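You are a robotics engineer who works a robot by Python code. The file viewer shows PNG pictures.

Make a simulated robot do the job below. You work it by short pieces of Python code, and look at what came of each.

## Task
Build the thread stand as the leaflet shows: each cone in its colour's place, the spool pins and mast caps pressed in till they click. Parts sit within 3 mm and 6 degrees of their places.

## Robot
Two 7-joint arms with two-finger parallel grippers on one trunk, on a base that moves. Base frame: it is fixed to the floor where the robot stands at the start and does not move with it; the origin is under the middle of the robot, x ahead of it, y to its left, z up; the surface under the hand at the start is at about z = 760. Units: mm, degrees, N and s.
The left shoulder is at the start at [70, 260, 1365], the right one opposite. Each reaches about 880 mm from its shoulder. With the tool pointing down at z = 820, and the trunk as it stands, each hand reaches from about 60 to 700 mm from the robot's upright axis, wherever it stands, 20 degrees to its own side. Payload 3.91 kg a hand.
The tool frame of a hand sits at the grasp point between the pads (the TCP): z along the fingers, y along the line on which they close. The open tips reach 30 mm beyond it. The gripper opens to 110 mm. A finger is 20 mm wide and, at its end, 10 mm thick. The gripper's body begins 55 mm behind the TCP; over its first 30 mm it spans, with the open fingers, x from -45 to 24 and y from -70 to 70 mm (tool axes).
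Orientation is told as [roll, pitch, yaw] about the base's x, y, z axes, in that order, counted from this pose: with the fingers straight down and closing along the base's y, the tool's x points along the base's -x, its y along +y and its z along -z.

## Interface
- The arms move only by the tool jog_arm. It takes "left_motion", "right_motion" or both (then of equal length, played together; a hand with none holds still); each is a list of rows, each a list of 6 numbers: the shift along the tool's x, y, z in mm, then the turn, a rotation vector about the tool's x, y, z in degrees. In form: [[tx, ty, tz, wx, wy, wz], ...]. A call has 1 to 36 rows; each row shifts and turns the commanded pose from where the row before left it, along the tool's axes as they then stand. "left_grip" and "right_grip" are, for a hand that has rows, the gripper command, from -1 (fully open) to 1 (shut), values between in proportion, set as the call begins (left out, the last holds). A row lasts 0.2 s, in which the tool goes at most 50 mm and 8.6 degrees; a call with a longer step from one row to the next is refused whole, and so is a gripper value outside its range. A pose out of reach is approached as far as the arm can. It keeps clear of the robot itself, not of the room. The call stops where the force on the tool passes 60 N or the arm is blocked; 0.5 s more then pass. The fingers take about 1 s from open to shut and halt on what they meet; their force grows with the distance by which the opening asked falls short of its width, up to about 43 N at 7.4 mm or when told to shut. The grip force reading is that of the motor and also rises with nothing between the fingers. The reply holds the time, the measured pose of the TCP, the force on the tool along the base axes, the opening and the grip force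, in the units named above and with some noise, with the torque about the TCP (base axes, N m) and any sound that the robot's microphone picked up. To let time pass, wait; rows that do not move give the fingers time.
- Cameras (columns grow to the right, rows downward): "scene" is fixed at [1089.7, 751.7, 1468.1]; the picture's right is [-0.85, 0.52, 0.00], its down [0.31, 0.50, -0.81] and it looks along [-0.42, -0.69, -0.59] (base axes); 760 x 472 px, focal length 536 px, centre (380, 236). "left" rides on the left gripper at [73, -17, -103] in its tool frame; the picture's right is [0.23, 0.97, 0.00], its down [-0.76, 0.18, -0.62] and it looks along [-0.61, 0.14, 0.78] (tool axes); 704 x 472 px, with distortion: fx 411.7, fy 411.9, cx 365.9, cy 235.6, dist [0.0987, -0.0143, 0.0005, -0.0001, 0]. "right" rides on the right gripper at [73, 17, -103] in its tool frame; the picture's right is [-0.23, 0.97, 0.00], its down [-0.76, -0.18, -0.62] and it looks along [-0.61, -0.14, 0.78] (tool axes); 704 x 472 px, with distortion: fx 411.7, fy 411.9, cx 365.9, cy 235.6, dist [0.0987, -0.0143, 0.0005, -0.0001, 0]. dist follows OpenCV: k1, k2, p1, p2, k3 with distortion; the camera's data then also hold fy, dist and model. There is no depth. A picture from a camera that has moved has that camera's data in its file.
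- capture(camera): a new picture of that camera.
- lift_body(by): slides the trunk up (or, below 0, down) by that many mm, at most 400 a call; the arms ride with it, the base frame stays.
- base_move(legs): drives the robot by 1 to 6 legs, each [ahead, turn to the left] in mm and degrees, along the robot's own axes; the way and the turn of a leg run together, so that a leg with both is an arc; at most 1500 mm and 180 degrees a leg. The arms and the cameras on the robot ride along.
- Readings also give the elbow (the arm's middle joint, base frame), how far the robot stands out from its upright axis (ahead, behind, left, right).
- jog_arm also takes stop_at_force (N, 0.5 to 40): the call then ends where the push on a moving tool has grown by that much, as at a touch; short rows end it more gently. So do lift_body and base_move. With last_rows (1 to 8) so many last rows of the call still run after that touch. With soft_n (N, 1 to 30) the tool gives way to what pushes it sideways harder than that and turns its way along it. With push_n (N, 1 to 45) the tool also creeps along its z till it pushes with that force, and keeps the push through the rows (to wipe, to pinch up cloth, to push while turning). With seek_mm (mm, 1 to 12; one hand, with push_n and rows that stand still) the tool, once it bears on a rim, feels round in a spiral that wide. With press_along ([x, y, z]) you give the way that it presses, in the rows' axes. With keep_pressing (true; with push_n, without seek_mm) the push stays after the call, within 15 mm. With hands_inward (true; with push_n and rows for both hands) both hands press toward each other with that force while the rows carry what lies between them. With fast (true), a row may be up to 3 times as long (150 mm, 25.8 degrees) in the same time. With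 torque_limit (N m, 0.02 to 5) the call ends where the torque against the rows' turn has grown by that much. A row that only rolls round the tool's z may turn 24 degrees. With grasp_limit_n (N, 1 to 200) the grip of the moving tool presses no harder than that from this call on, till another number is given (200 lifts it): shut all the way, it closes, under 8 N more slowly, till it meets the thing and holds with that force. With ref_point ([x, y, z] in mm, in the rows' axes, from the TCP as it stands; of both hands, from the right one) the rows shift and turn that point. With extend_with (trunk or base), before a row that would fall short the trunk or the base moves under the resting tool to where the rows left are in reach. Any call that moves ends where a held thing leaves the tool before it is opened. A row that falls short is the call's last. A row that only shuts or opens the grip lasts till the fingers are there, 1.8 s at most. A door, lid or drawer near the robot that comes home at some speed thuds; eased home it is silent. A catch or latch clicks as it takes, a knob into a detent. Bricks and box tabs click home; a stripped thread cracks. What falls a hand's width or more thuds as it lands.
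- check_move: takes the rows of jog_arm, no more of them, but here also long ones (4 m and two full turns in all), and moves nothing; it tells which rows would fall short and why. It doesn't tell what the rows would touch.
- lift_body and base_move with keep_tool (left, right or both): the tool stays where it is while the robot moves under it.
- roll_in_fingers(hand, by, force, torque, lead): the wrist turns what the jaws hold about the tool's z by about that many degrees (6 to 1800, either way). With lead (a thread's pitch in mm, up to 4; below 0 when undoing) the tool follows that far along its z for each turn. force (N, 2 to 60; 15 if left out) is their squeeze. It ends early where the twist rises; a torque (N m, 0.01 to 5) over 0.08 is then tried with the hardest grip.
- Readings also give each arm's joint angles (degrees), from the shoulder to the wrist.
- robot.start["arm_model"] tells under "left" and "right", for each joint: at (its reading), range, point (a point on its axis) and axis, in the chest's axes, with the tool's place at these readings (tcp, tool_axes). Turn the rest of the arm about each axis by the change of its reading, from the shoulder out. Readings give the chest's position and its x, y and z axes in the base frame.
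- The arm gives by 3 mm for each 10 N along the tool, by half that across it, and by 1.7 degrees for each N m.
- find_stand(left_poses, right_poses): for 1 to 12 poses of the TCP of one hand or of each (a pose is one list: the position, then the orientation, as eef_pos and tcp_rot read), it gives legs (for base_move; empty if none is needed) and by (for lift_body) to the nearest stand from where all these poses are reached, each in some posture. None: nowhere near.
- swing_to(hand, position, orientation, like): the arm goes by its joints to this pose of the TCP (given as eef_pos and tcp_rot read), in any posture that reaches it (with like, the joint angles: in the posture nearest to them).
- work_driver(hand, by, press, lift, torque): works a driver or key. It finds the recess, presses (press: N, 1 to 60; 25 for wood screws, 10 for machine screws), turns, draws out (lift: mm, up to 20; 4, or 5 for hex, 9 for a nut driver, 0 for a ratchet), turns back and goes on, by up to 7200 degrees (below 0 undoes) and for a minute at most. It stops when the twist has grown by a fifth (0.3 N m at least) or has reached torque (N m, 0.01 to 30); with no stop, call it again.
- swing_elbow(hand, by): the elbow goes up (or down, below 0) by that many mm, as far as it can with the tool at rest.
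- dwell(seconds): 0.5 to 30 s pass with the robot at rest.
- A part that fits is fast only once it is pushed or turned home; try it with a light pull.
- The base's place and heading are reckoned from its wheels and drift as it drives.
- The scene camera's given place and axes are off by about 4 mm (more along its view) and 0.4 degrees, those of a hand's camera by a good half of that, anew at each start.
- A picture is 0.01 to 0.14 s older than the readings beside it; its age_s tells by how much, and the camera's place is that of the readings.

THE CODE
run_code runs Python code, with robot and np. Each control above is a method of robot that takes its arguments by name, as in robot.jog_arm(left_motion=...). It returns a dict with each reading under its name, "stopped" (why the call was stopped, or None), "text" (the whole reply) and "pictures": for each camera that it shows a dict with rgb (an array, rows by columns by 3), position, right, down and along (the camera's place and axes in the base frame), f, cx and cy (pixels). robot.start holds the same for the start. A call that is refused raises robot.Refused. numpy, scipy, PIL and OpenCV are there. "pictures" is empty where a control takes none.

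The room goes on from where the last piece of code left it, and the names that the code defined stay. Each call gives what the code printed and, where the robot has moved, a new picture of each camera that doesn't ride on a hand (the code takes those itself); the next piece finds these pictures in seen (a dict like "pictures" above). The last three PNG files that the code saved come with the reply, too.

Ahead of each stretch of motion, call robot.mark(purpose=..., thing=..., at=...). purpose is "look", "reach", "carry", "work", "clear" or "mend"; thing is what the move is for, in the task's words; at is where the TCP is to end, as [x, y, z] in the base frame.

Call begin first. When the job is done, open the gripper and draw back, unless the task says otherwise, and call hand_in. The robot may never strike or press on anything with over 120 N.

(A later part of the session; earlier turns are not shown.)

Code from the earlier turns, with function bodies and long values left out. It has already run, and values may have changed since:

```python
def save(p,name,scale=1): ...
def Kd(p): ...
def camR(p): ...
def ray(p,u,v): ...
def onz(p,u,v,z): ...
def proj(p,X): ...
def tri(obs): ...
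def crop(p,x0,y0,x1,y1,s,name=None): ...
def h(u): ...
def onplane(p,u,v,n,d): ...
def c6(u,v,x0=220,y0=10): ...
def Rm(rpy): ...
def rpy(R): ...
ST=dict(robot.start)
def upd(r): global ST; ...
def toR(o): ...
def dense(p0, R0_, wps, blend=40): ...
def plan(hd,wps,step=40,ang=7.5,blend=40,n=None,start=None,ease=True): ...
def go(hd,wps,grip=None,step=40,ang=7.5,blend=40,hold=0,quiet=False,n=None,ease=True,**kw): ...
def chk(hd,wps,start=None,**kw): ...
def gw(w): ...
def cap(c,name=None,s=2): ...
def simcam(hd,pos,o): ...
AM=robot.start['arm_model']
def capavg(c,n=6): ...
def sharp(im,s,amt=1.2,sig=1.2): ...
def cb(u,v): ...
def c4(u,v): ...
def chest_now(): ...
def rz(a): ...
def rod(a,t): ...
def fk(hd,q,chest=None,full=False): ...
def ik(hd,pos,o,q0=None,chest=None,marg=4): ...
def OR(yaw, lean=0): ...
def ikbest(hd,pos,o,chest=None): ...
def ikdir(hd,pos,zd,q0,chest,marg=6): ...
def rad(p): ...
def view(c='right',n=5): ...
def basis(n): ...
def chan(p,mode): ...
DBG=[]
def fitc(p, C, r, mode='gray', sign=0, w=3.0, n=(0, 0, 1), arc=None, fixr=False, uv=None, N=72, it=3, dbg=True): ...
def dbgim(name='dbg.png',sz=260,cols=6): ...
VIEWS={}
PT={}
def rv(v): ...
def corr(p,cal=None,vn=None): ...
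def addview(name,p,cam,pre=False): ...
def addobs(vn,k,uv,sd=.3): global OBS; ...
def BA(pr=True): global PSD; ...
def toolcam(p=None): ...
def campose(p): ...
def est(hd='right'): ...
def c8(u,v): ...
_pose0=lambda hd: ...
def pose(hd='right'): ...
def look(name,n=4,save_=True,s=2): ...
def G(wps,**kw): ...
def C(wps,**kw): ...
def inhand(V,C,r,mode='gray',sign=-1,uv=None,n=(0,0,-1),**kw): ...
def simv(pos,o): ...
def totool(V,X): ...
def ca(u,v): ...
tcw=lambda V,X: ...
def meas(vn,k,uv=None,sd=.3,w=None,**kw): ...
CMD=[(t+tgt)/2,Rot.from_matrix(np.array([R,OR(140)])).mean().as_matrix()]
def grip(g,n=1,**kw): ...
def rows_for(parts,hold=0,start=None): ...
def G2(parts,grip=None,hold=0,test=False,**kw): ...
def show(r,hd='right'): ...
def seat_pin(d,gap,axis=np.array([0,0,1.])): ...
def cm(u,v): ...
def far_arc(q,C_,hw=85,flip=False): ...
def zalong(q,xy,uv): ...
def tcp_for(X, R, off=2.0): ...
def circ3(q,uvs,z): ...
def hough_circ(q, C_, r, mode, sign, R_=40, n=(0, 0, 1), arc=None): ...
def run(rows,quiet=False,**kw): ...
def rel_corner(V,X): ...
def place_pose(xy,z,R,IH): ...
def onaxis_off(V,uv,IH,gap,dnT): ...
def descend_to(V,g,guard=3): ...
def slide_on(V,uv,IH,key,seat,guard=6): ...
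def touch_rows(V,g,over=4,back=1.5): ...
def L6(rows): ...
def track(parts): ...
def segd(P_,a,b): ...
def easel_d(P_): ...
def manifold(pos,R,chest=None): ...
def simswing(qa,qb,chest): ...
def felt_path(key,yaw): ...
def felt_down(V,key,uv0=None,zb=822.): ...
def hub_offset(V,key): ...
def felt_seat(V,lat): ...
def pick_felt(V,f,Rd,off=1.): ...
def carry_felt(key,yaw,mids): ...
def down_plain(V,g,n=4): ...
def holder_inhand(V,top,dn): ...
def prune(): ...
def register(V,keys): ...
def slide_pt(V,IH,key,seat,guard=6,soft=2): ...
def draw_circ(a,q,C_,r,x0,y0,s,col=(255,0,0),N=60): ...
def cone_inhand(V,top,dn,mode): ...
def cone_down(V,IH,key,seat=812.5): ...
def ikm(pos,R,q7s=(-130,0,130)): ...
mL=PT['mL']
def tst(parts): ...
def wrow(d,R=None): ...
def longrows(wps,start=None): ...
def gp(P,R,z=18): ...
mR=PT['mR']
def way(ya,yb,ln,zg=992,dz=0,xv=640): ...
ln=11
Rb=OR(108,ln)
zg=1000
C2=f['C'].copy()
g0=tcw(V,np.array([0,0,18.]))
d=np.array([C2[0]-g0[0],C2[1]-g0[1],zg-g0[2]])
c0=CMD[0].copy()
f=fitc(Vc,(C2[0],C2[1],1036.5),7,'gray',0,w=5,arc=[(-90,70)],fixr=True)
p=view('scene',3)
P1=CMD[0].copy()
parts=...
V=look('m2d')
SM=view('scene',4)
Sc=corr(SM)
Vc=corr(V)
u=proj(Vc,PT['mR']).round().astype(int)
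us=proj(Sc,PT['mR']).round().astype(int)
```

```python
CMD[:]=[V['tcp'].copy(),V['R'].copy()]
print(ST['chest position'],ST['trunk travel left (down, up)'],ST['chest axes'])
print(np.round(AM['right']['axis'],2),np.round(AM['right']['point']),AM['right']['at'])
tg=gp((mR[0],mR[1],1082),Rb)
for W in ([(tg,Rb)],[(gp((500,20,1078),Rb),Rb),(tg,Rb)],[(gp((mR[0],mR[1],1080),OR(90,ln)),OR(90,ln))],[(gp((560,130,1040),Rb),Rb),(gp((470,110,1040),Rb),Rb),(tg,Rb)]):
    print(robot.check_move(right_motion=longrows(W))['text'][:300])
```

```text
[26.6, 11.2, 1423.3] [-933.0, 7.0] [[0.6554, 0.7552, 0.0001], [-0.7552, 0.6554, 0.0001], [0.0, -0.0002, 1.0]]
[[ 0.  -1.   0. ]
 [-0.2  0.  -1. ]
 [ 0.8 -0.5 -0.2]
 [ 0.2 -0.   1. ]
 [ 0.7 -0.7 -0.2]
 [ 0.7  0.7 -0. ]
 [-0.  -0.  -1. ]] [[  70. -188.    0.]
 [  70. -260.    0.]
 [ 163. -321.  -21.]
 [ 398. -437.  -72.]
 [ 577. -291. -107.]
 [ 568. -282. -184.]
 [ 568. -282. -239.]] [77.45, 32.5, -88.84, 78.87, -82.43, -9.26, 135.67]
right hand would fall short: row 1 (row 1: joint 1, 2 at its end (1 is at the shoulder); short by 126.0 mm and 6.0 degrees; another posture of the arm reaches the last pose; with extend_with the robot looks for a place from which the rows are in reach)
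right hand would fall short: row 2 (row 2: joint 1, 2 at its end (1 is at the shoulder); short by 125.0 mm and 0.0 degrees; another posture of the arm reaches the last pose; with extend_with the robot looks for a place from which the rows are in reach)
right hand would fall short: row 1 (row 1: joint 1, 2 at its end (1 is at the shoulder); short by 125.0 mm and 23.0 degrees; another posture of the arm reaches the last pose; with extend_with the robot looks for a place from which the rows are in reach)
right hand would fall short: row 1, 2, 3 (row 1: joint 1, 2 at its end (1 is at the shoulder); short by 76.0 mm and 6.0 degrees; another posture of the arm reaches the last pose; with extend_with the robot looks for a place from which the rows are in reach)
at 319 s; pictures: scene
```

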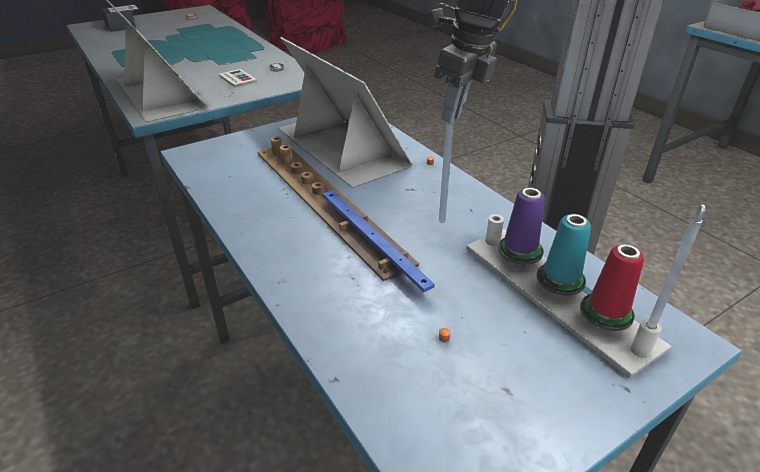

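```python
print('here',ST['right_joint angles'],ST['right_elbow']);manifold(CMD[0],CMD[1])
print('target');manifold(tg,Rb)
print('target low');manifold(tg-[0,0,76],Rb)
```

```text
here [-66.5, 146.6, 36.9, 129.6, -57.2, -3.8, 110.4] [614.2, 2.8, 1531.4]
  az    8 [ 643.  -47. 1442.] [  96.   44. -113.  129.  -83.   -5.  110.]
  az   12 [ 631.  -22. 1498.] [ 108.   39. -132.  130.  -67.   -4.  110.]
  az   69 [ 395.  228. 1551.] [115. -22. 146. 130.  30.  -3. 113.]
target
  az   29 [ 599.   81. 1420.] [  91.   24. -109.  140.  -83.   -5.  146.]
  az   38 [ 555.  123. 1519.] [ 108.   13. -136.  139.  -54.   -7.  144.]
target low
  az   28 [ 594.   74. 1347.] [  80.   24. -113.  130.  -83.  -16.  139.]
  az   35 [ 578.  113. 1411.] [  91.   17. -131.  130.  -64.  -16.  139.]
at 319 s; pictures: none, as the robot has not moved
```

```python
qn=np.array(ST['right_joint angles'])
for yaw in (-40,-20,0,20,40,60,80):
    R_=OR(yaw,ln);o=[]
    for z in (1082,1005):
        best=None
        for q7 in (-150,-80,110,160):
            q0=qn.copy();q0[6]=q7;q0[1]=140
            q,e=ik('right',gp((mR[0],mR[1],z),R_),R_,q0,marg=1)
            if q[1]>90 and (best is None or e<best[1]-.1):best=(q.round(),round(e,1))
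        o.append(best)
    print(yaw,o)
```

```text
-40 [(array([-65., 146.,  28., 143., -27., -18., -98.]), np.float64(16.4)), (array([ -65.,  146.,   12.,  138.,  -10.,  -15., -112.]), np.float64(70.2))]
-20 [(array([ -65.,  146.,   29.,  141.,  -29.,  -13., -116.]), np.float64(16.9)), (array([ -65.,  146.,   14.,  137.,  -12.,  -12., -130.]), np.float64(70.6))]
0 [(array([ -65.,  146.,   31.,  140.,  -32.,   -8., -135.]), np.float64(20.8)), (array([ -65.,  146.,   15.,  136.,  -14.,   -9., -148.]), np.float64(73.1))]
20 [(array([ -65.,  146.,   33.,  139.,  -35.,   -5., -154.]), np.float64(27.3)), (array([ -65.,  146.,   17.,  135.,  -17.,   -7., -167.]), np.float64(77.5))]
40 [(array([ -65.,  146.,   36.,  139.,  -38.,   -3., -171.]), np.float64(35.4)), (array([-65., 146.,  17., 135., -18.,  -7., 171.]), np.float64(83.7))]
60 [(array([-65., 146.,  37., 139., -40.,  -2., 169.]), np.float64(43.8)), (array([-65., 146.,  20., 136., -23.,  -7., 157.]), np.float64(89.3))]
80 [(array([-65., 146.,  38., 140., -43.,  -3., 151.]), np.float64(51.8)), (array([-65., 146.,  21., 136., -25.,  -9., 138.]), np.float64(95.2))]
at 319 s; pictures: none, as the robot has not moved
```

```python
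footT=np.array([0,0,18.])+OR(0,ln).T@np.array([0,0,-230.])
def sim(qa,qb,n=10):
    for s in np.linspace(0,1,n+1):
        q=qa+(qb-qa)*s;p,R,pt,ax=fk('right',q,full=True);ft=p+R@footT
        print('  %.1f tcp'%s,p.round(),'foot',ft.round(),'elbow',pt[3].round(),'tilt',round(np.degrees(np.arccos((p+R@[0,0,18]-ft)[2]/230))))
for pos,yaw in (((620,-110,1100),125),((600,-30,1105),118),((560,50,1110),113)):
    q,e=ik('right',pos,OR(yaw,ln),[95,70,-115,125,-78,0,90],marg=3);print(pos,q.round(),round(e,1));sim(qn,q)
```

```text
(620, -110, 1100) [ 117.   81. -137.  128.  -81.  -15.   60.] 0.0
  0.0 tcp [ 526.   83. 1108.] foot [527.  82. 860.] elbow [ 617.    0. 1531.] tilt 0
  0.1 tcp [ 627.   10. 1174.] foot [683.  -2. 933.] elbow [ 604.  -79. 1600.] tilt 13
  0.2 tcp [ 678.  -81. 1225.] foot [ 759. -106.  992.] elbow [ 578. -168. 1635.] tilt 20
  0.3 tcp [ 685. -166. 1240.] foot [ 769. -198. 1009.] elbow [ 549. -253. 1634.] tilt 21
  0.4 tcp [ 665. -223. 1219.] foot [ 736. -251.  983.] elbow [ 525. -323. 1602.] tilt 18
  0.5 tcp [ 636. -243. 1175.] foot [ 685. -255.  932.] elbow [ 513. -369. 1550.] tilt 12
  0.6 tcp [ 609. -228. 1128.] foot [ 633. -220.  881.] elbow [ 515. -387. 1493.] tilt 6
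  0.7 tcp [ 591. -193. 1092.] foot [ 592. -170.  846.] elbow [ 532. -379. 1444.] tilt 6
  0.8 tcp [ 585. -153. 1075.] foot [ 572. -127.  829.] elbow [ 557. -354. 1416.] tilt 8
  0.9 tcp [ 594. -123. 1078.] foot [ 580. -106.  831.] elbow [ 583. -319. 1415.] tilt 6
code140:6: RuntimeWarning: invalid value encountered in arccos
  print('  %.1f tcp'%s,p.round(),'foot',ft.round(),'elbow',pt[3].round(),'tilt',round(np.degrees(np.arccos((p+R@[0,0,18]-ft)[2]/230))))
Traceback (most recent call last):
  File "code140", line 8, in <module>
    q,e=ik('right',pos,OR(yaw,ln),[95,70,-115,125,-78,0,90],marg=3);print(pos,q.round(),round(e,1));sim(qn,q)
                                                                                                    ~~~^^^^^^
  File "code140", line 6, in sim
    print('  %.1f tcp'%s,p.round(),'foot',ft.round(),'elbow',pt[3].round(),'tilt',round(np.degrees(np.arccos((p+R@[0,0,18]-ft)[2]/230))))
                                                                                  ~~~~~^^^^^^^^^^^^^^^^^^^^^^^^^^^^^^^^^^^^^^^^^^^^^^^^^
ValueError: cannot convert float NaN to integer
at 319 s; pictures: none, as the robot has not moved
```

```python
robot.mark(purpose='mend',thing='mast',at=[620,-110,1092])
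r=G2([([((620,-110,1092),OR(120,ln))],dict(step=45))])
qn=np.array(ST['right_joint angles']);print(qn,ST['right_elbow'])
def sim(qa,qb,n=8):
    for s in np.linspace(0,1,n+1):
        q=qa+(qb-qa)*s;p,R,pt,ax=fk('right',q,full=True);ft=p+R@footT
        print('  %.1f tcp'%s,p.round(),'foot',ft.round(),'elbow',pt[3].round(),'tilt',np.round(np.degrees(np.arccos(min(1,(p+R@[0,0,18]-ft)[2]/230)))))
for pos,yaw in (((590,0,1105),116),((560,50,1108),113)):
    q,e=ik('right',pos,OR(yaw,ln),[95,60,-115,125,-78,0,90],marg=4);print(pos,q.round(),round(e,1));sim(qn,q)
```

```text
t 320.8 [615.8, -106.5, 1089.9] [0.5, 11.3, 119.7] F [-1.1, 0.6, -1.8] M [-0.02, 0.01, -0.04] w 12.8 gf 42.9 stop  
[-46.9 112.   11.  127.3 -61.1 -13.3  66.7] [615.8, -239.2, 1501.5]
(590, 0, 1105) [ 103.   60. -123.  128.  -80.   -8.   88.] 0.0
  0.0 tcp [ 616. -107. 1089.] foot [ 617. -112.  841.] elbow [ 616. -238. 1501.] tilt 1.0
  0.1 tcp [ 614. -148. 1093.] foot [ 616. -148.  845.] elbow [ 593. -290. 1495.] tilt 1.0
  0.2 tcp [ 594. -161. 1077.] foot [ 585. -148.  830.] elbow [ 576. -325. 1466.] tilt 4.0
  0.4 tcp [ 567. -145. 1055.] foot [ 542. -116.  810.] elbow [ 571. -336. 1425.] tilt 10.0
  0.5 tcp [ 544. -109. 1038.] foot [501. -68. 797.] elbow [ 579. -323. 1387.] tilt 14.0
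  0.6 tcp [ 529.  -66. 1032.] foot [474. -23. 795.] elbow [ 596. -289. 1364.] tilt 17.0
  0.8 tcp [ 529.  -30. 1041.] foot [475.   6. 802.] elbow [ 619. -243. 1366.] tilt 16.0
  0.9 tcp [ 550.   -6. 1064.] foot [513.  12. 820.] elbow [ 637. -195. 1397.] tilt 10.0
  1.0 tcp [ 590.    0. 1105.] foot [592.  -3. 857.] elbow [ 644. -157. 1454.] tilt 0.0
(560, 50, 1108) [ 101.   51. -119.  128.  -80.   -5.  101.] 0.0
  0.0 tcp [ 616. -107. 1089.] foot [ 617. -112.  841.] elbow [ 616. -238. 1501.] tilt 1.0
  0.1 tcp [ 608. -146. 1087.] foot [ 606. -142.  840.] elbow [ 593. -294. 1488.] tilt 2.0
  0.2 tcp [ 581. -151. 1067.] foot [ 564. -130.  821.] elbow [ 576. -328. 1450.] tilt 7.0
  0.4 tcp [ 548. -124. 1042.] foot [511. -84. 800.] elbow [ 573. -333. 1401.] tilt 13.0
  0.5 tcp [ 518.  -77. 1026.] foot [460. -23. 791.] elbow [ 584. -309. 1358.] tilt 19.0
  0.6 tcp [ 498.  -26. 1025.] foot [426.  28. 794.] elbow [ 604. -262. 1336.] tilt 22.0
  0.8 tcp [ 494.   16. 1037.] foot [423.  57. 804.] elbow [ 628. -201. 1344.] tilt 20.0
  0.9 tcp [ 514.   41. 1063.] foot [467.  61. 821.] elbow [ 645. -140. 1386.] tilt 13.0
  1.0 tcp [ 560.   50. 1108.] foot [561.  47. 860.] elbow [ 647.  -92. 1456.] tilt 0.0
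at 321 s; pictures: scene
```

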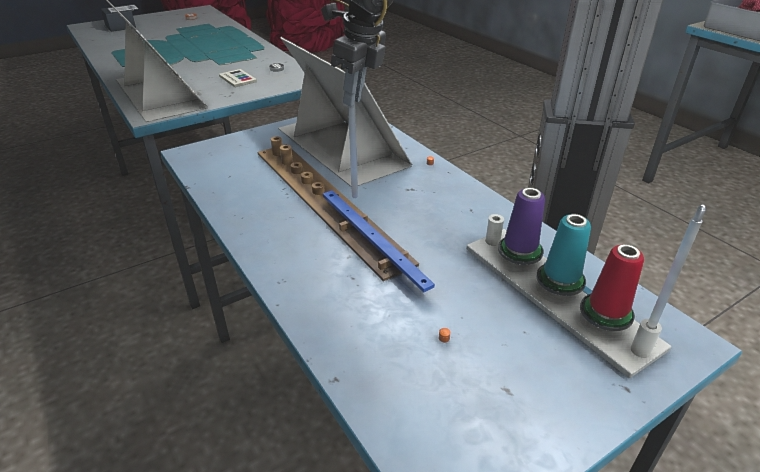

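```python
for pos,yaw,q1 in (((610,-70,1115),118,120),((610,-80,1120),118,130),((600,-50,1120),118,125)):
    q,e=ik('right',pos,OR(yaw,ln),[q1,72,-q1-25,125,-70,-10,70],marg=4);print(pos,q.round(),round(e,1));sim(qn,q)
```

```text
(610, -70, 1115) [ 121.   70. -143.  129.  -76.  -10.   75.] 0.0
  0.0 tcp [ 616. -107. 1089.] foot [ 617. -112.  841.] elbow [ 616. -238. 1501.] tilt 1.0
  0.1 tcp [ 619. -152. 1099.] foot [ 624. -155.  851.] elbow [ 592. -289. 1504.] tilt 1.0
  0.2 tcp [ 602. -171. 1089.] foot [ 599. -164.  841.] elbow [ 573. -326. 1482.] tilt 3.0
  0.4 tcp [ 579. -163. 1069.] foot [ 561. -140.  823.] elbow [ 565. -343. 1448.] tilt 7.0
  0.5 tcp [ 558. -135. 1052.] foot [ 525. -100.  809.] elbow [ 570. -338. 1414.] tilt 12.0
  0.6 tcp [ 547. -101. 1046.] foot [504. -62. 805.] elbow [ 585. -315. 1395.] tilt 14.0
  0.8 tcp [ 551.  -74. 1054.] foot [508. -41. 812.] elbow [ 605. -282. 1398.] tilt 13.0
  0.9 tcp [ 573.  -62. 1076.] foot [545. -45. 831.] elbow [ 620. -251. 1427.] tilt 8.0
  1.0 tcp [ 610.  -70. 1115.] foot [612. -73. 867.] elbow [ 623. -233. 1476.] tilt 0.0
(610, -80, 1120) [ 123.   73. -143.  130.  -78.   -9.   74.] 0.0
  0.0 tcp [ 616. -107. 1089.] foot [ 617. -112.  841.] elbow [ 616. -238. 1501.] tilt 1.0
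  0.1 tcp [ 621. -152. 1102.] foot [ 627. -156.  854.] elbow [ 592. -288. 1506.] tilt 1.0
  0.2 tcp [ 605. -173. 1094.] foot [ 604. -168.  846.] elbow [ 572. -326. 1487.] tilt 2.0
  0.4 tcp [ 583. -167. 1076.] foot [ 568. -148.  829.] elbow [ 563. -344. 1454.] tilt 6.0
  0.5 tcp [ 563. -142. 1060.] foot [ 534. -111.  816.] elbow [ 567. -342. 1421.] tilt 11.0
  0.6 tcp [ 553. -110. 1054.] foot [514. -75. 812.] elbow [ 581. -321. 1401.] tilt 13.0
  0.8 tcp [ 557.  -84. 1061.] foot [517. -54. 818.] elbow [ 599. -292. 1402.] tilt 12.0
  0.9 tcp [ 577.  -72. 1083.] foot [551. -56. 837.] elbow [ 614. -264. 1428.] tilt 8.0
  1.0 tcp [ 610.  -80. 1120.] foot [612. -83. 872.] elbow [ 618. -247. 1473.] tilt 0.0
(600, -50, 1120) [ 120.   66. -143.  131.  -74.   -8.   81.] 0.0
  0.0 tcp [ 616. -107. 1089.] foot [ 617. -112.  841.] elbow [ 616. -238. 1501.] tilt 1.0
  0.1 tcp [ 615. -150. 1096.] foot [ 617. -151.  848.] elbow [ 592. -291. 1501.] tilt 1.0
  0.2 tcp [ 593. -165. 1082.] foot [ 585. -152.  835.] elbow [ 573. -328. 1475.] tilt 4.0
  0.4 tcp [ 566. -150. 1061.] foot [ 541. -119.  816.] elbow [ 567. -341. 1436.] tilt 10.0
  0.5 tcp [ 542. -115. 1045.] foot [500. -72. 805.] elbow [ 575. -330. 1402.] tilt 15.0
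  0.6 tcp [ 529.  -77. 1041.] foot [476. -31. 804.] elbow [ 593. -300. 1384.] tilt 17.0
  0.8 tcp [ 533.  -49. 1052.] foot [481. -12. 813.] elbow [ 614. -261. 1393.] tilt 16.0
  0.9 tcp [ 558.  -39. 1077.] foot [524. -20. 832.] elbow [ 629. -226. 1430.] tilt 10.0
  1.0 tcp [ 600.  -50. 1120.] foot [602. -53. 872.] elbow [ 630. -205. 1489.] tilt 0.0
at 321 s; pictures: none, as the robot has not moved
```

```python
pos=(612,-78,1116);Rs=OR(118,ln)
q,e=ik('right',pos,Rs,[116,72,-135,128,-80,-10,72],marg=4);print(q.round(),e);sim(qn,q,4)
robot.mark(purpose='mend',thing='mast',at=list(pos))
r=upd(robot.swing_to(hand='right',position=list(map(float,pos)),orientation=[float(x) for x in rpy(Rs)],like=[float(x) for x in q]));show(r)
print(ST['right_joint angles'],ST['right_elbow'])
t,R_=pose();CMD[:]=[t,R_]
parts=[([(gp((545,70,1088),Rb),Rb),(gp((mR[0],mR[1],1088),Rb),Rb),(gp((mR[0],mR[1],1081),Rb),Rb)],dict(step=45,blend=[90,4]))]
print(tst(parts))
```

```text
[ 118.   74. -138.  129.  -80.  -10.   74.] 0.00030134185681429936
  0.0 tcp [ 616. -107. 1089.] foot [ 617. -112.  841.] elbow [ 616. -238. 1501.] tilt 1.0
  0.2 tcp [ 608. -174. 1095.] foot [ 609. -170.  848.] elbow [ 573. -324. 1488.] tilt 2.0
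  0.5 tcp [ 569. -147. 1062.] foot [ 543. -120.  817.] elbow [ 566. -342. 1424.] tilt 9.0
  0.8 tcp [ 562.  -89. 1061.] foot [526. -62. 818.] elbow [ 597. -296. 1401.] tilt 11.0
  1.0 tcp [ 612.  -78. 1116.] foot [614. -81. 868.] elbow [ 619. -248. 1463.] tilt 0.0
t 326.6 [612.1, -77.8, 1115.7] [0.0, 11.0, 118.2] F [-0.9, 0.8, -1.1] M [0.02, 0.02, 0.0] w 12.8 gf 42.6 stop  
[117.9, 74.0, -136.9, 129.5, -80.5, -9.8, 73.8] [619.3, -250.0, 1462.0]
(8, 'every row is in reach')
at 327 s; pictures: scene
```

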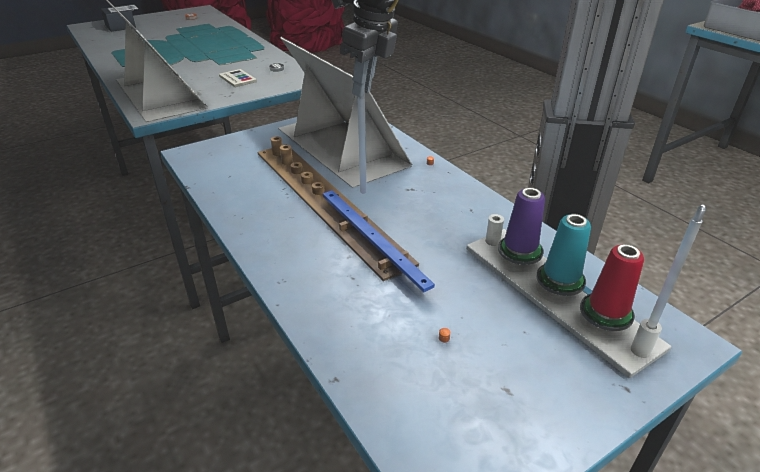

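```python
robot.mark(purpose='carry',thing='mast',at=[float(x) for x in gp((mR[0],mR[1],1007),Rb)])
r=G2(parts,hold=2)
V=look('m2e');SM=view('scene',4);SM['pre']=True
print(V['tcp'],rpy(V['R']),ST['right_joint angles'],ST['right_elbow'])
Sc=corr(SM);Vc=corr(V)
u=proj(Vc,PT['mR']).round().astype(int);us=proj(Sc,PT['mR']).round().astype(int);print(u,us)
crop(V,u[0]-30,u[1]-30,u[0]+30,u[1]+30,16,'a.png');crop(SM,us[0]-18,us[1]-28,us[0]+18,us[1]+14,22,'b.png')
```

```text
t 329.1 [399.9, 109.8, 1098.2] [0.0, 11.3, 107.6] F [-0.1, -1.0, -1.5] M [0.01, 0.01, -0.04] w 12.8 gf 43.4 stop  
[ 400.1  108.7 1099.1] [  0.1  11.3 107.7] [100.5, 19.5, -122.9, 139.5, -69.1, -5.6, 146.0] [583.1, 101.1, 1470.8]
[378  84] [496 218]
at 329 s; pictures: scene, r.png, a.png, b.png
```

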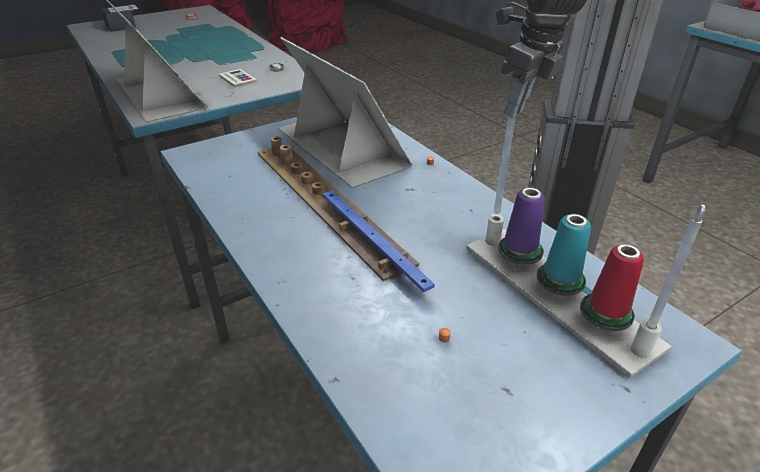

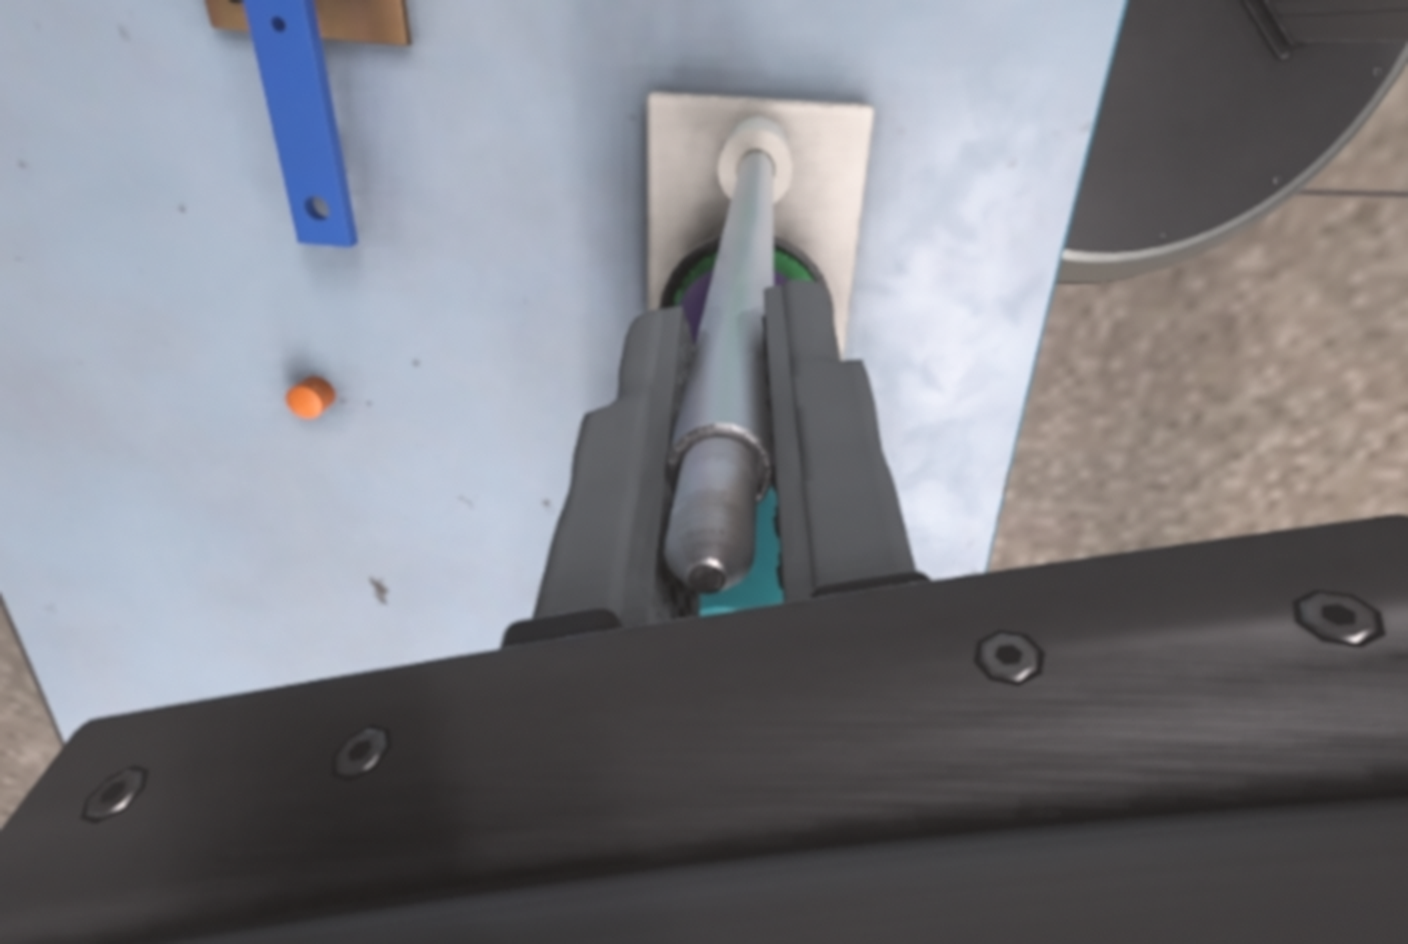

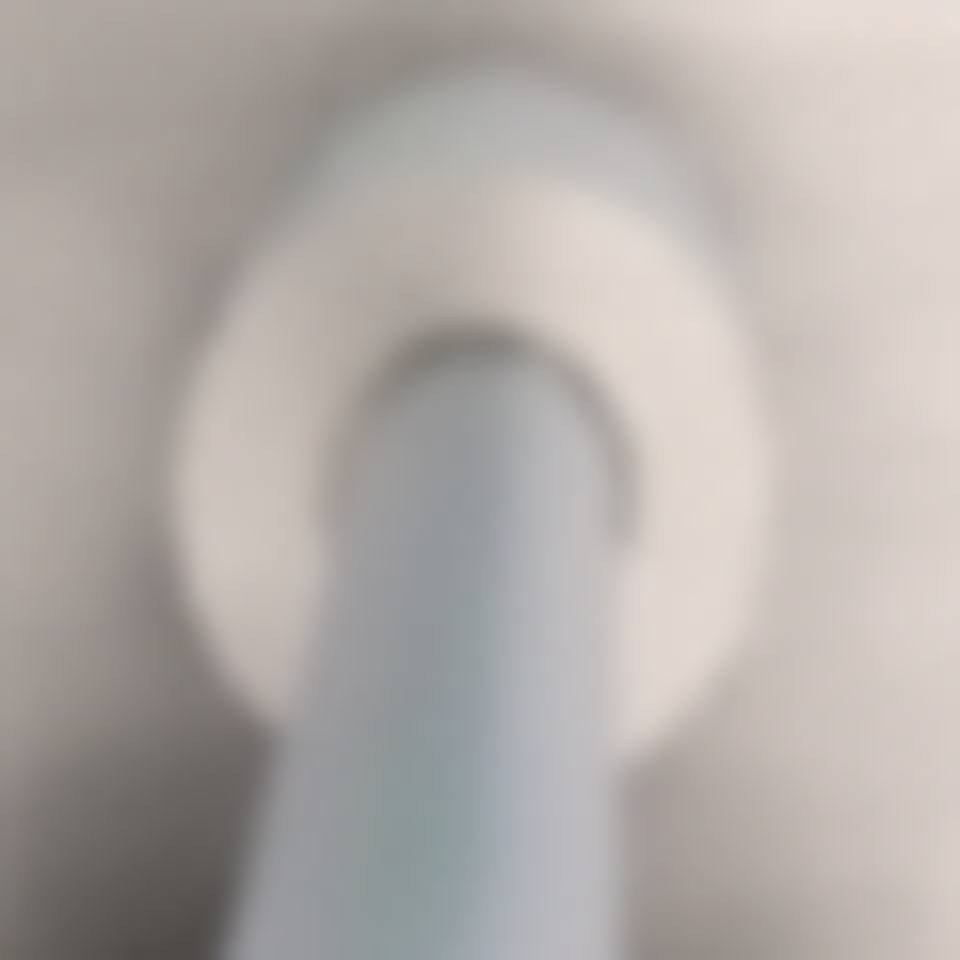

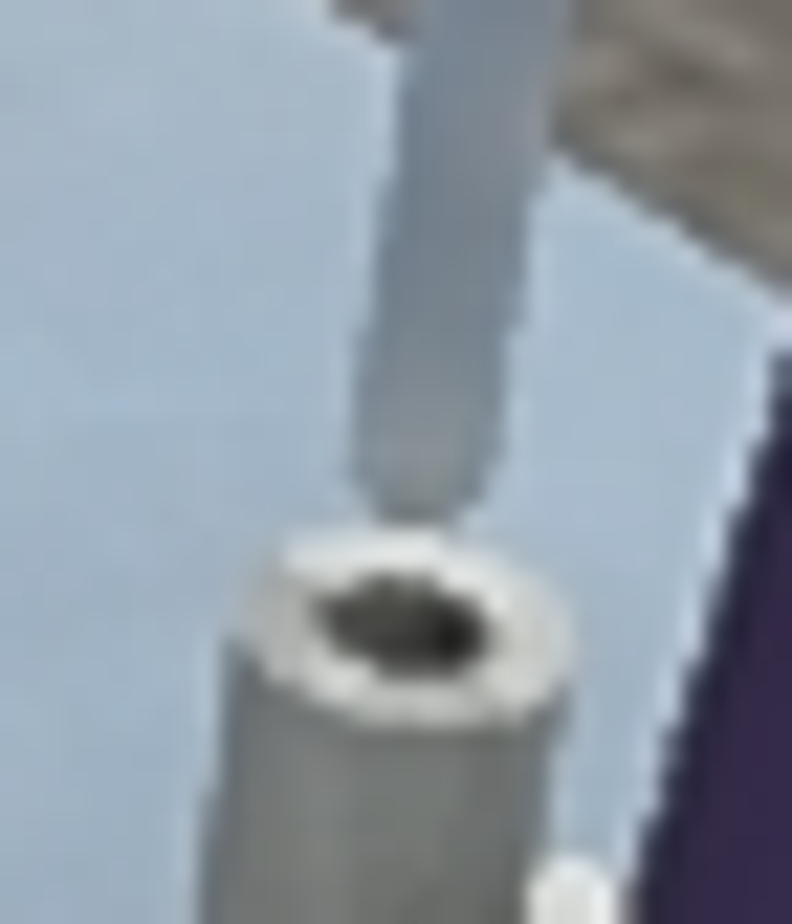

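```python
fs=fitc(Sc,PT['mR'],8.1,'gray',1,w=2.5);fv=fitc(Vc,PT['mR'],16,'gray',-1,w=3,arc=[(0,45),(180,45)],fixr=True);fv2=fitc(Vc,PT['mR'],8.1,'gray',1,w=2,arc=[(-90,100)],fixr=True)
Vd=VIEWS['m2d'];tc=toolcam(Vd);nn=OR(0,ln).T@np.array([0,0,1.])
ff=fitc(tc,footT+nn*3,7,'gray',0,w=3,n=nn,arc=[(-90,100)],fixr=True,uv=(378,84.5));print(fs,fv,fv2,ff,sep='\n')
F,e=tri([(Vc,*ff['uv']),(Sc,496.7,210.9)]);H,e2=tri([(Vc,*fv2['uv']),(Sc,*fs['uv'])])
print(F,e,H,e2,'foot-hole',F-H,totool(V,F),footT)
print('shoulder',tcw(V,np.array([6.9,-.7,-18.3])))
```

```text
{'C': array([402.5, 104.9, 836.9]), 'r': 7.82, 'uv': array([495.9, 218. ]), 'res': 0.21, 'n': 72}
{'C': array([402.6, 105.4, 836.9]), 'r': 16.0, 'uv': array([377.1,  84.5]), 'res': 0.09, 'n': 38}
{'C': array([402.3, 104.8, 836.9]), 'r': 8.1, 'uv': array([377.5,  83.8]), 'res': 0.08, 'n': 40}
{'C': array([-42.2,  -0.3, 241.1]), 'r': 7.0, 'uv': array([377.8,  84.8]), 'res': 0.07, 'n': 40}
[401.9 103.4 853.6] [0.1, 0.1] [402.3 104.8 836.7] [0.1, 0.1] foot-hole [-0.4 -1.4 16.9] [-42.5  -0.3 241.9] [-43.9   0.  243.8]
shoulder [ 401.8  105.9 1118.4]
at 329 s; pictures: none, as the robot has not moved
```

```python
Rt=V['R']
rows=[wrow((.4,1.2,-4),Rt)]+[wrow((0,0,-5),Rt)]*17
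r=run(rows,stop_at_force=6)
V2=look('m2f');p=view('scene',3);crop(p,450,20,600,270,4,'c.png');print(V2['tcp'],'foot',tcw(V2,np.array([-42.5,-.3,241.9])),'shoulder',tcw(V2,np.array([6.9,-.7,-18.3])))
```

```text
t 332.9 [401.4, 111.9, 1024.5] [0.3, 11.2, 107.9] F [-0.6, -0.1, -0.1] M [0.01, 0.03, -0.04] w 12.8 gf 43.4 stop stopped in row 17 (right hand): the force on the tool changed by as much as was asked; the commanded 
[ 401.8  110.7 1025.2] foot [402.7 105.7 779.6] shoulder [ 403.6  107.9 1044.4]
at 333 s; pictures: scene, r.png, c.png
```

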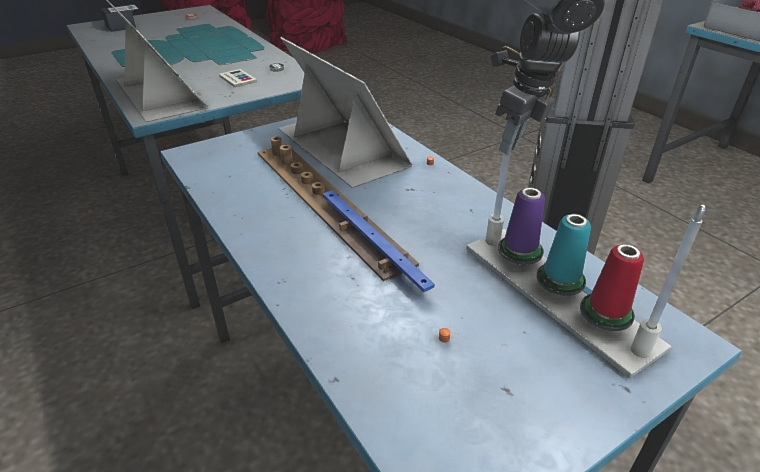

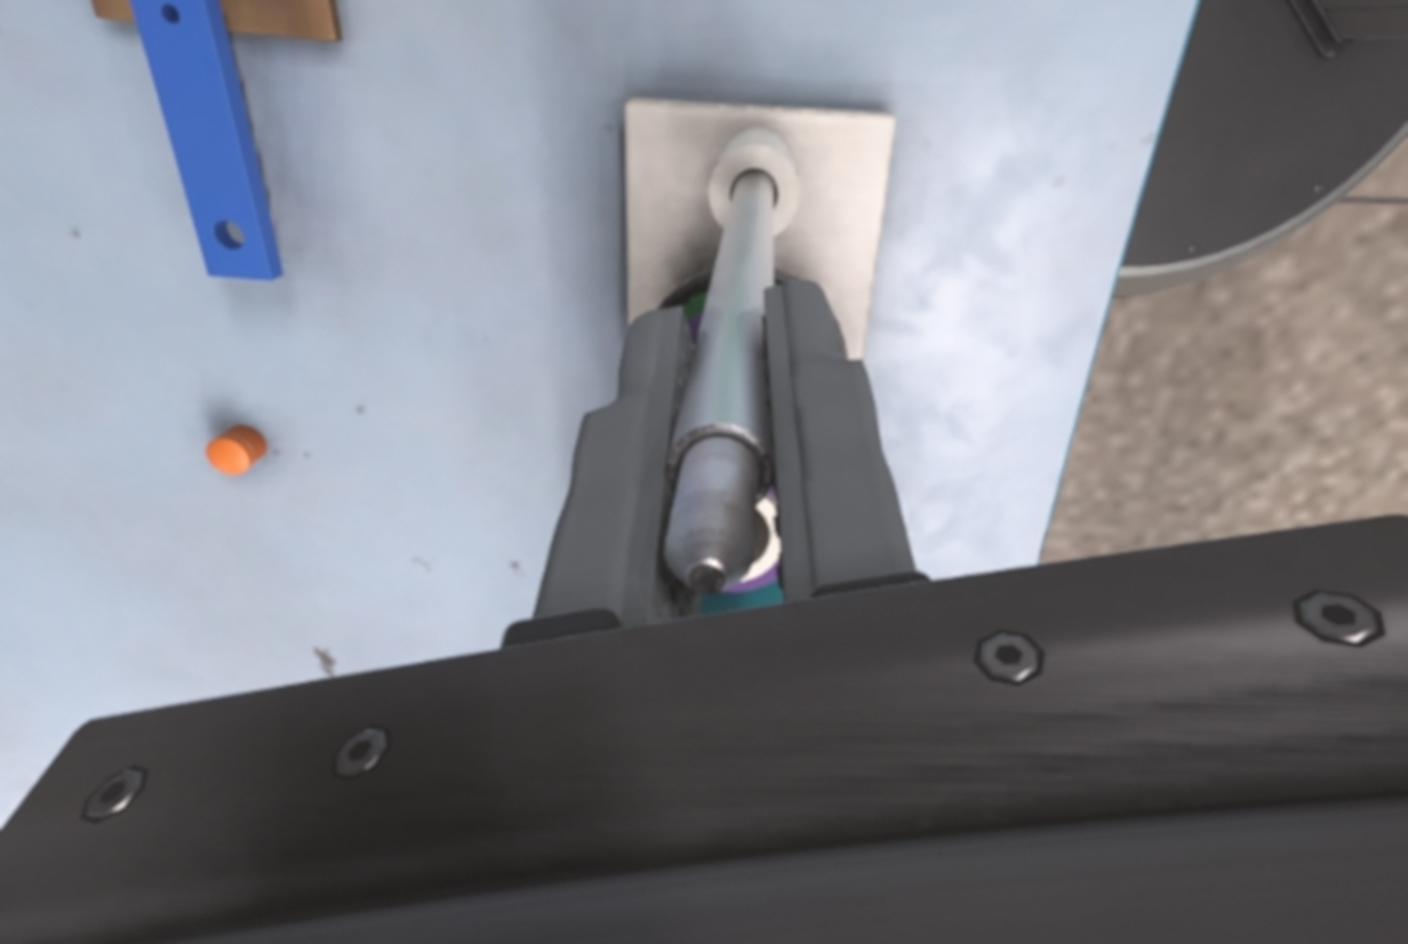

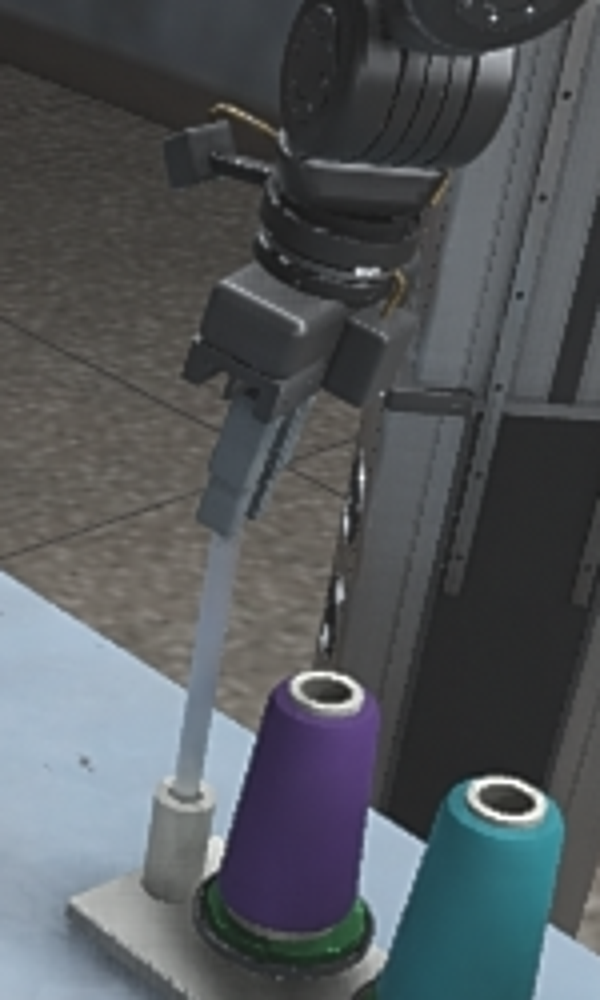

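```python
robot.mark(purpose='clear',thing='mast',at=[415,72,1055])
r=grip(gw(48));r=upd(robot.dwell(seconds=0.5))
V=look('m2g');Vc=corr(V);DBG.clear()
fR=fitc(Vc,(402.3,105,1044.5),7,'gray',0,w=7,arc=[(-90,80)],fixr=True);print(fR)
hR=fitc(Vc,PT['mR'],16,'gray',0,w=3,arc=[(0,45),(180,45)],fixr=True);print(hR)
V1=VIEWS['m1c'];V1c=corr(V1)
fL=fitc(V1c,(388.6,469.4,1044.5),7,'gray',0,w=8,arc=[(-90,80)],fixr=True);print(fL)
hL=fitc(V1c,PT['mL'],16,'gray',0,w=3,arc=[(0,45),(180,45)],fixr=True);print(hL)
crop(V1,320,200,420,320,8,'a.png')
SM2=view('scene',4);SM2['pre']=True
```

```text
t 333.7 [401.1, 111.9, 1024.4] [0.2, 11.2, 107.8] F [0.2, 0.3, -0.6] M [0.01, 0.02, -0.01] w 48.0 gf 0.0 stop  
{'C': array([ 402.8,  106.9, 1044.5]), 'r': 7.0, 'uv': array([363. , 233.7]), 'res': 0.06, 'n': 20}
{'C': array([402.9, 105.6, 836.9]), 'r': 16.0, 'uv': array([376.6,  96.5]), 'res': 0.08, 'n': 37}
{'C': array([ 386.3,  469.2, 1044.5]), 'r': 7.0, 'uv': array([359.7, 257. ]), 'res': 0.12, 'n': 31}
{'C': array([388.8, 469.7, 836.9]), 'r': 16.0, 'uv': array([363. ,  48.1]), 'res': 0.17, 'n': 28}
at 334 s; pictures: scene, r.png, a.png
```

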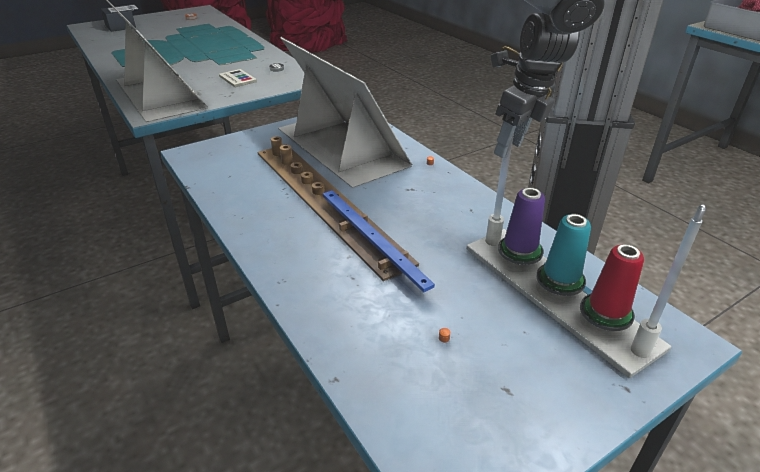

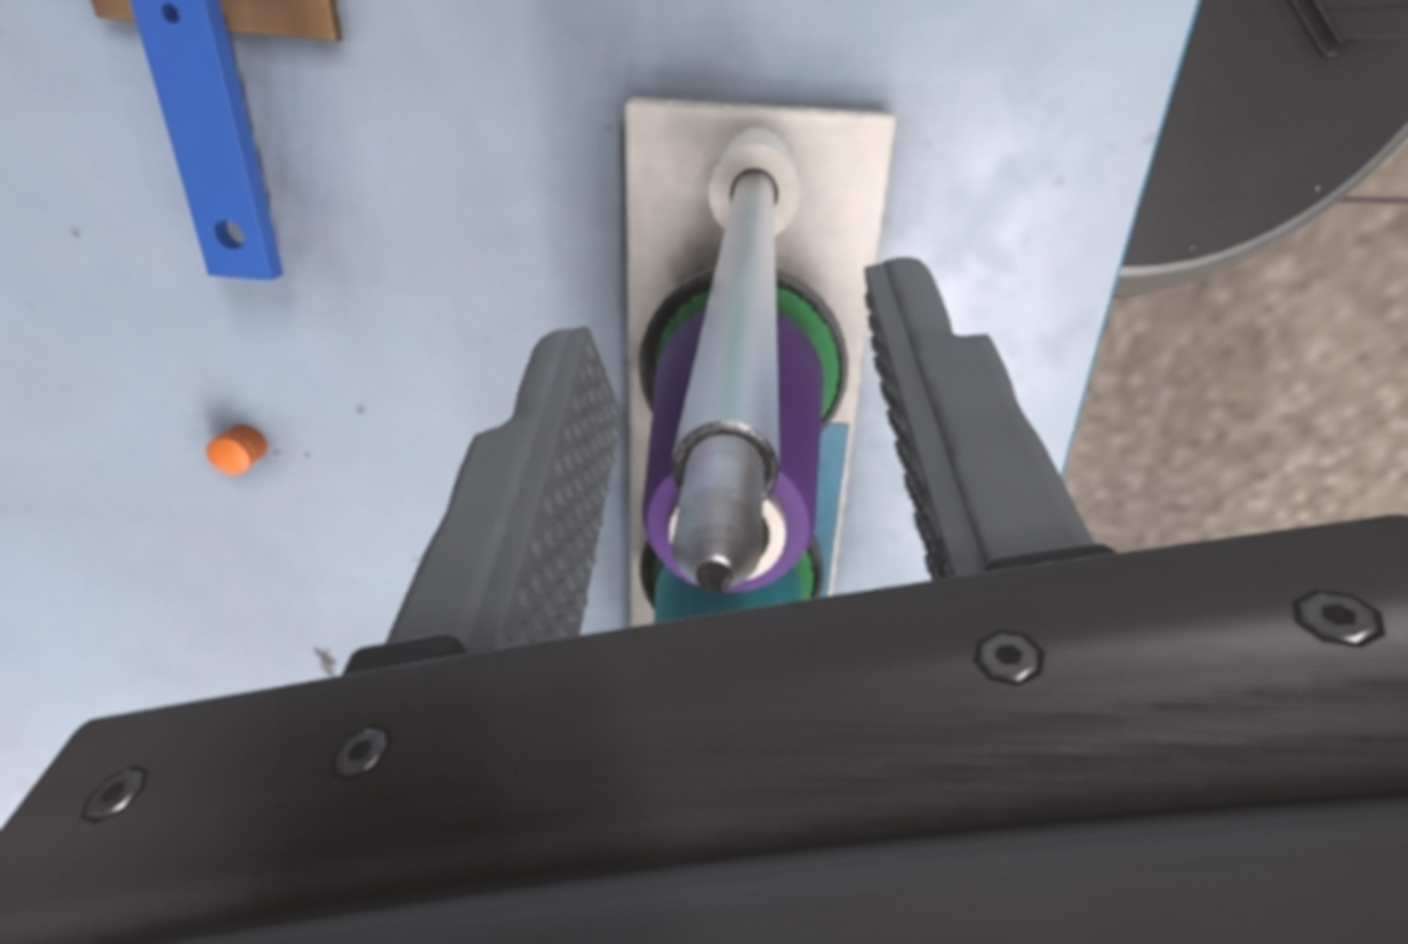

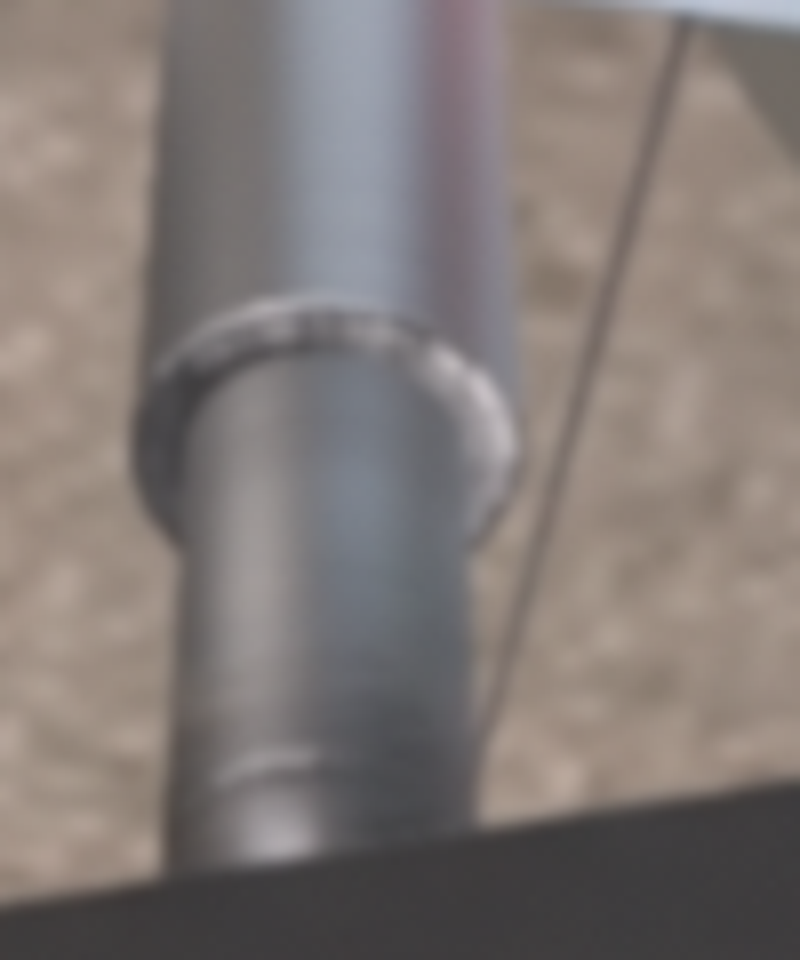

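```python
print(tri([(V1c,*fL['uv']),(corr(SM2),696.6,219.8)]))
bL,bR,b2=PT['barL'],PT['barR'],PT['bar2'];yb=np.degrees(np.arctan2(*(bL-bR)[1::-1]));print(yb,(bL+bR)/2,b2)
bc=(bL+bR)/2;mc=(mL+mR)/2
t0=CMD[0].copy()
for yaw,lb in ((yb,0),(yb,8),(yb,15),(yb,-10),(yb+180,0)):
    Rq=OR(yaw,lb)
    W=[(t0+[12,-40,32],None),((560,0,1000),OR((yaw+108)/2,lb)),(gp((bc[0],bc[1],850),Rq),Rq),(gp((bc[0],bc[1],791),Rq),Rq),(gp((bc[0],bc[1],830),Rq),Rq),(gp((560,250,1050),Rq),Rq),(gp((480,mc[1],1095),Rq),Rq),(gp((mc[0],mc[1],1095),Rq),Rq),(gp((mc[0],mc[1],1049),Rq),Rq)]
    print(round(yaw),lb,robot.check_move(right_motion=longrows(W))['text'][:260])
    for P in (W[3],W[7]): q,e=ik('right',*P,[95,35,-115,120,-70,0,140 if yaw<180 else -40],marg=2);print('   ',q.round(),round(e,1))
```

```text
(array([ 387.3,  469.3, 1045.5]), [0.1, 0.1])
92.22415456517426 [622.6 -30.5 794.9] [622.6 -30.7 794.9]
92 0 every row is in reach
    [  63.   52. -133.   83.  -25.  -10.   78.] 0.0
    [  97.   13. -110.  111.  -71.    0.  143.] 0.0
92 8 every row is in reach
    [  64.   47. -131.   80.  -36.  -10.   83.] 0.0
    [  98.    9. -111.  104.  -74.    9.  140.] 0.0
92 15 every row is in reach
    [  64.   42. -131.   76.  -44.   -8.   86.] 0.0
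    [  98.    5. -113.   97.  -78.   16.  136.] 0.0
92 -10 every row is in reach
    [  60.   57. -132.   84.  -12.   -7.   72.] 0.0
    [  96.   19. -109.  119.  -67.  -11.  145.] 0.0
272 0 every row is in reach
    [  62.   52. -131.   83.  -26.  -10. -102.] 0.0
    [  97.   13. -110.  111.  -71.    0.  -37.] 0.0
at 334 s; pictures: scene
```

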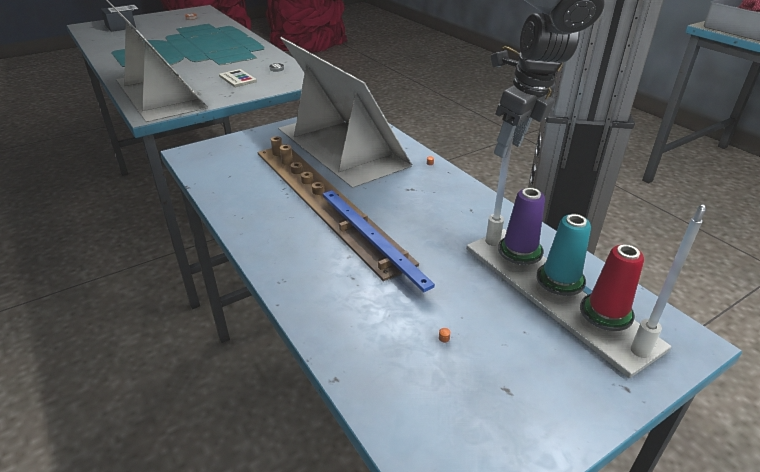

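```python
Rq=OR(yb,0)
robot.mark(purpose='reach',thing='bar',at=[float(bc[0]),float(bc[1]),809])
parts=[([(t0+[13,-42,30],None),((500,25,1040),OR(103,7)),((bc[0],bc[1],900),Rq),((bc[0],bc[1],850),Rq)],dict(step=42,blend=[14,80,45]))]
print(tst(parts));print([x[0] for x in track(parts)])
r=G2(parts,hold=2)
V=look('b1');SB0=view('scene',6);SB0['pre']=True;print(V['tcp'],rpy(V['R']),ST['right_joint angles'])
crop(SB0,490,60,560,240,6,'c.png')
```

```text
(11, 'every row is in reach')
[[591.0, 94.0, 1407.0], [608.0, 64.0, 1421.0], [632.0, 5.0, 1422.0], [645.0, -52.0, 1418.0], [648.0, -97.0, 1407.0], [647.0, -130.0, 1396.0], [644.0, -151.0, 1383.0], [641.0, -164.0, 1371.0], [638.0, -169.0, 1357.0], [635.0, -156.0, 1334.0], [632.0, -148.0, 1320.0]]
t 337.0 [622.3, -33.4, 850.7] [-0.3, 0.0, 92.0] F [0.5, 0.2, -0.1] M [0.02, 0.01, -0.02] w 48.0 gf 0.1 stop  
[622.8 -34.  851.3] [-0.3 -0.  92. ] [64.4, 58.8, -124.1, 90.4, -33.6, -13.4, 75.9]
at 337 s; pictures: scene, r.png, c.png
```

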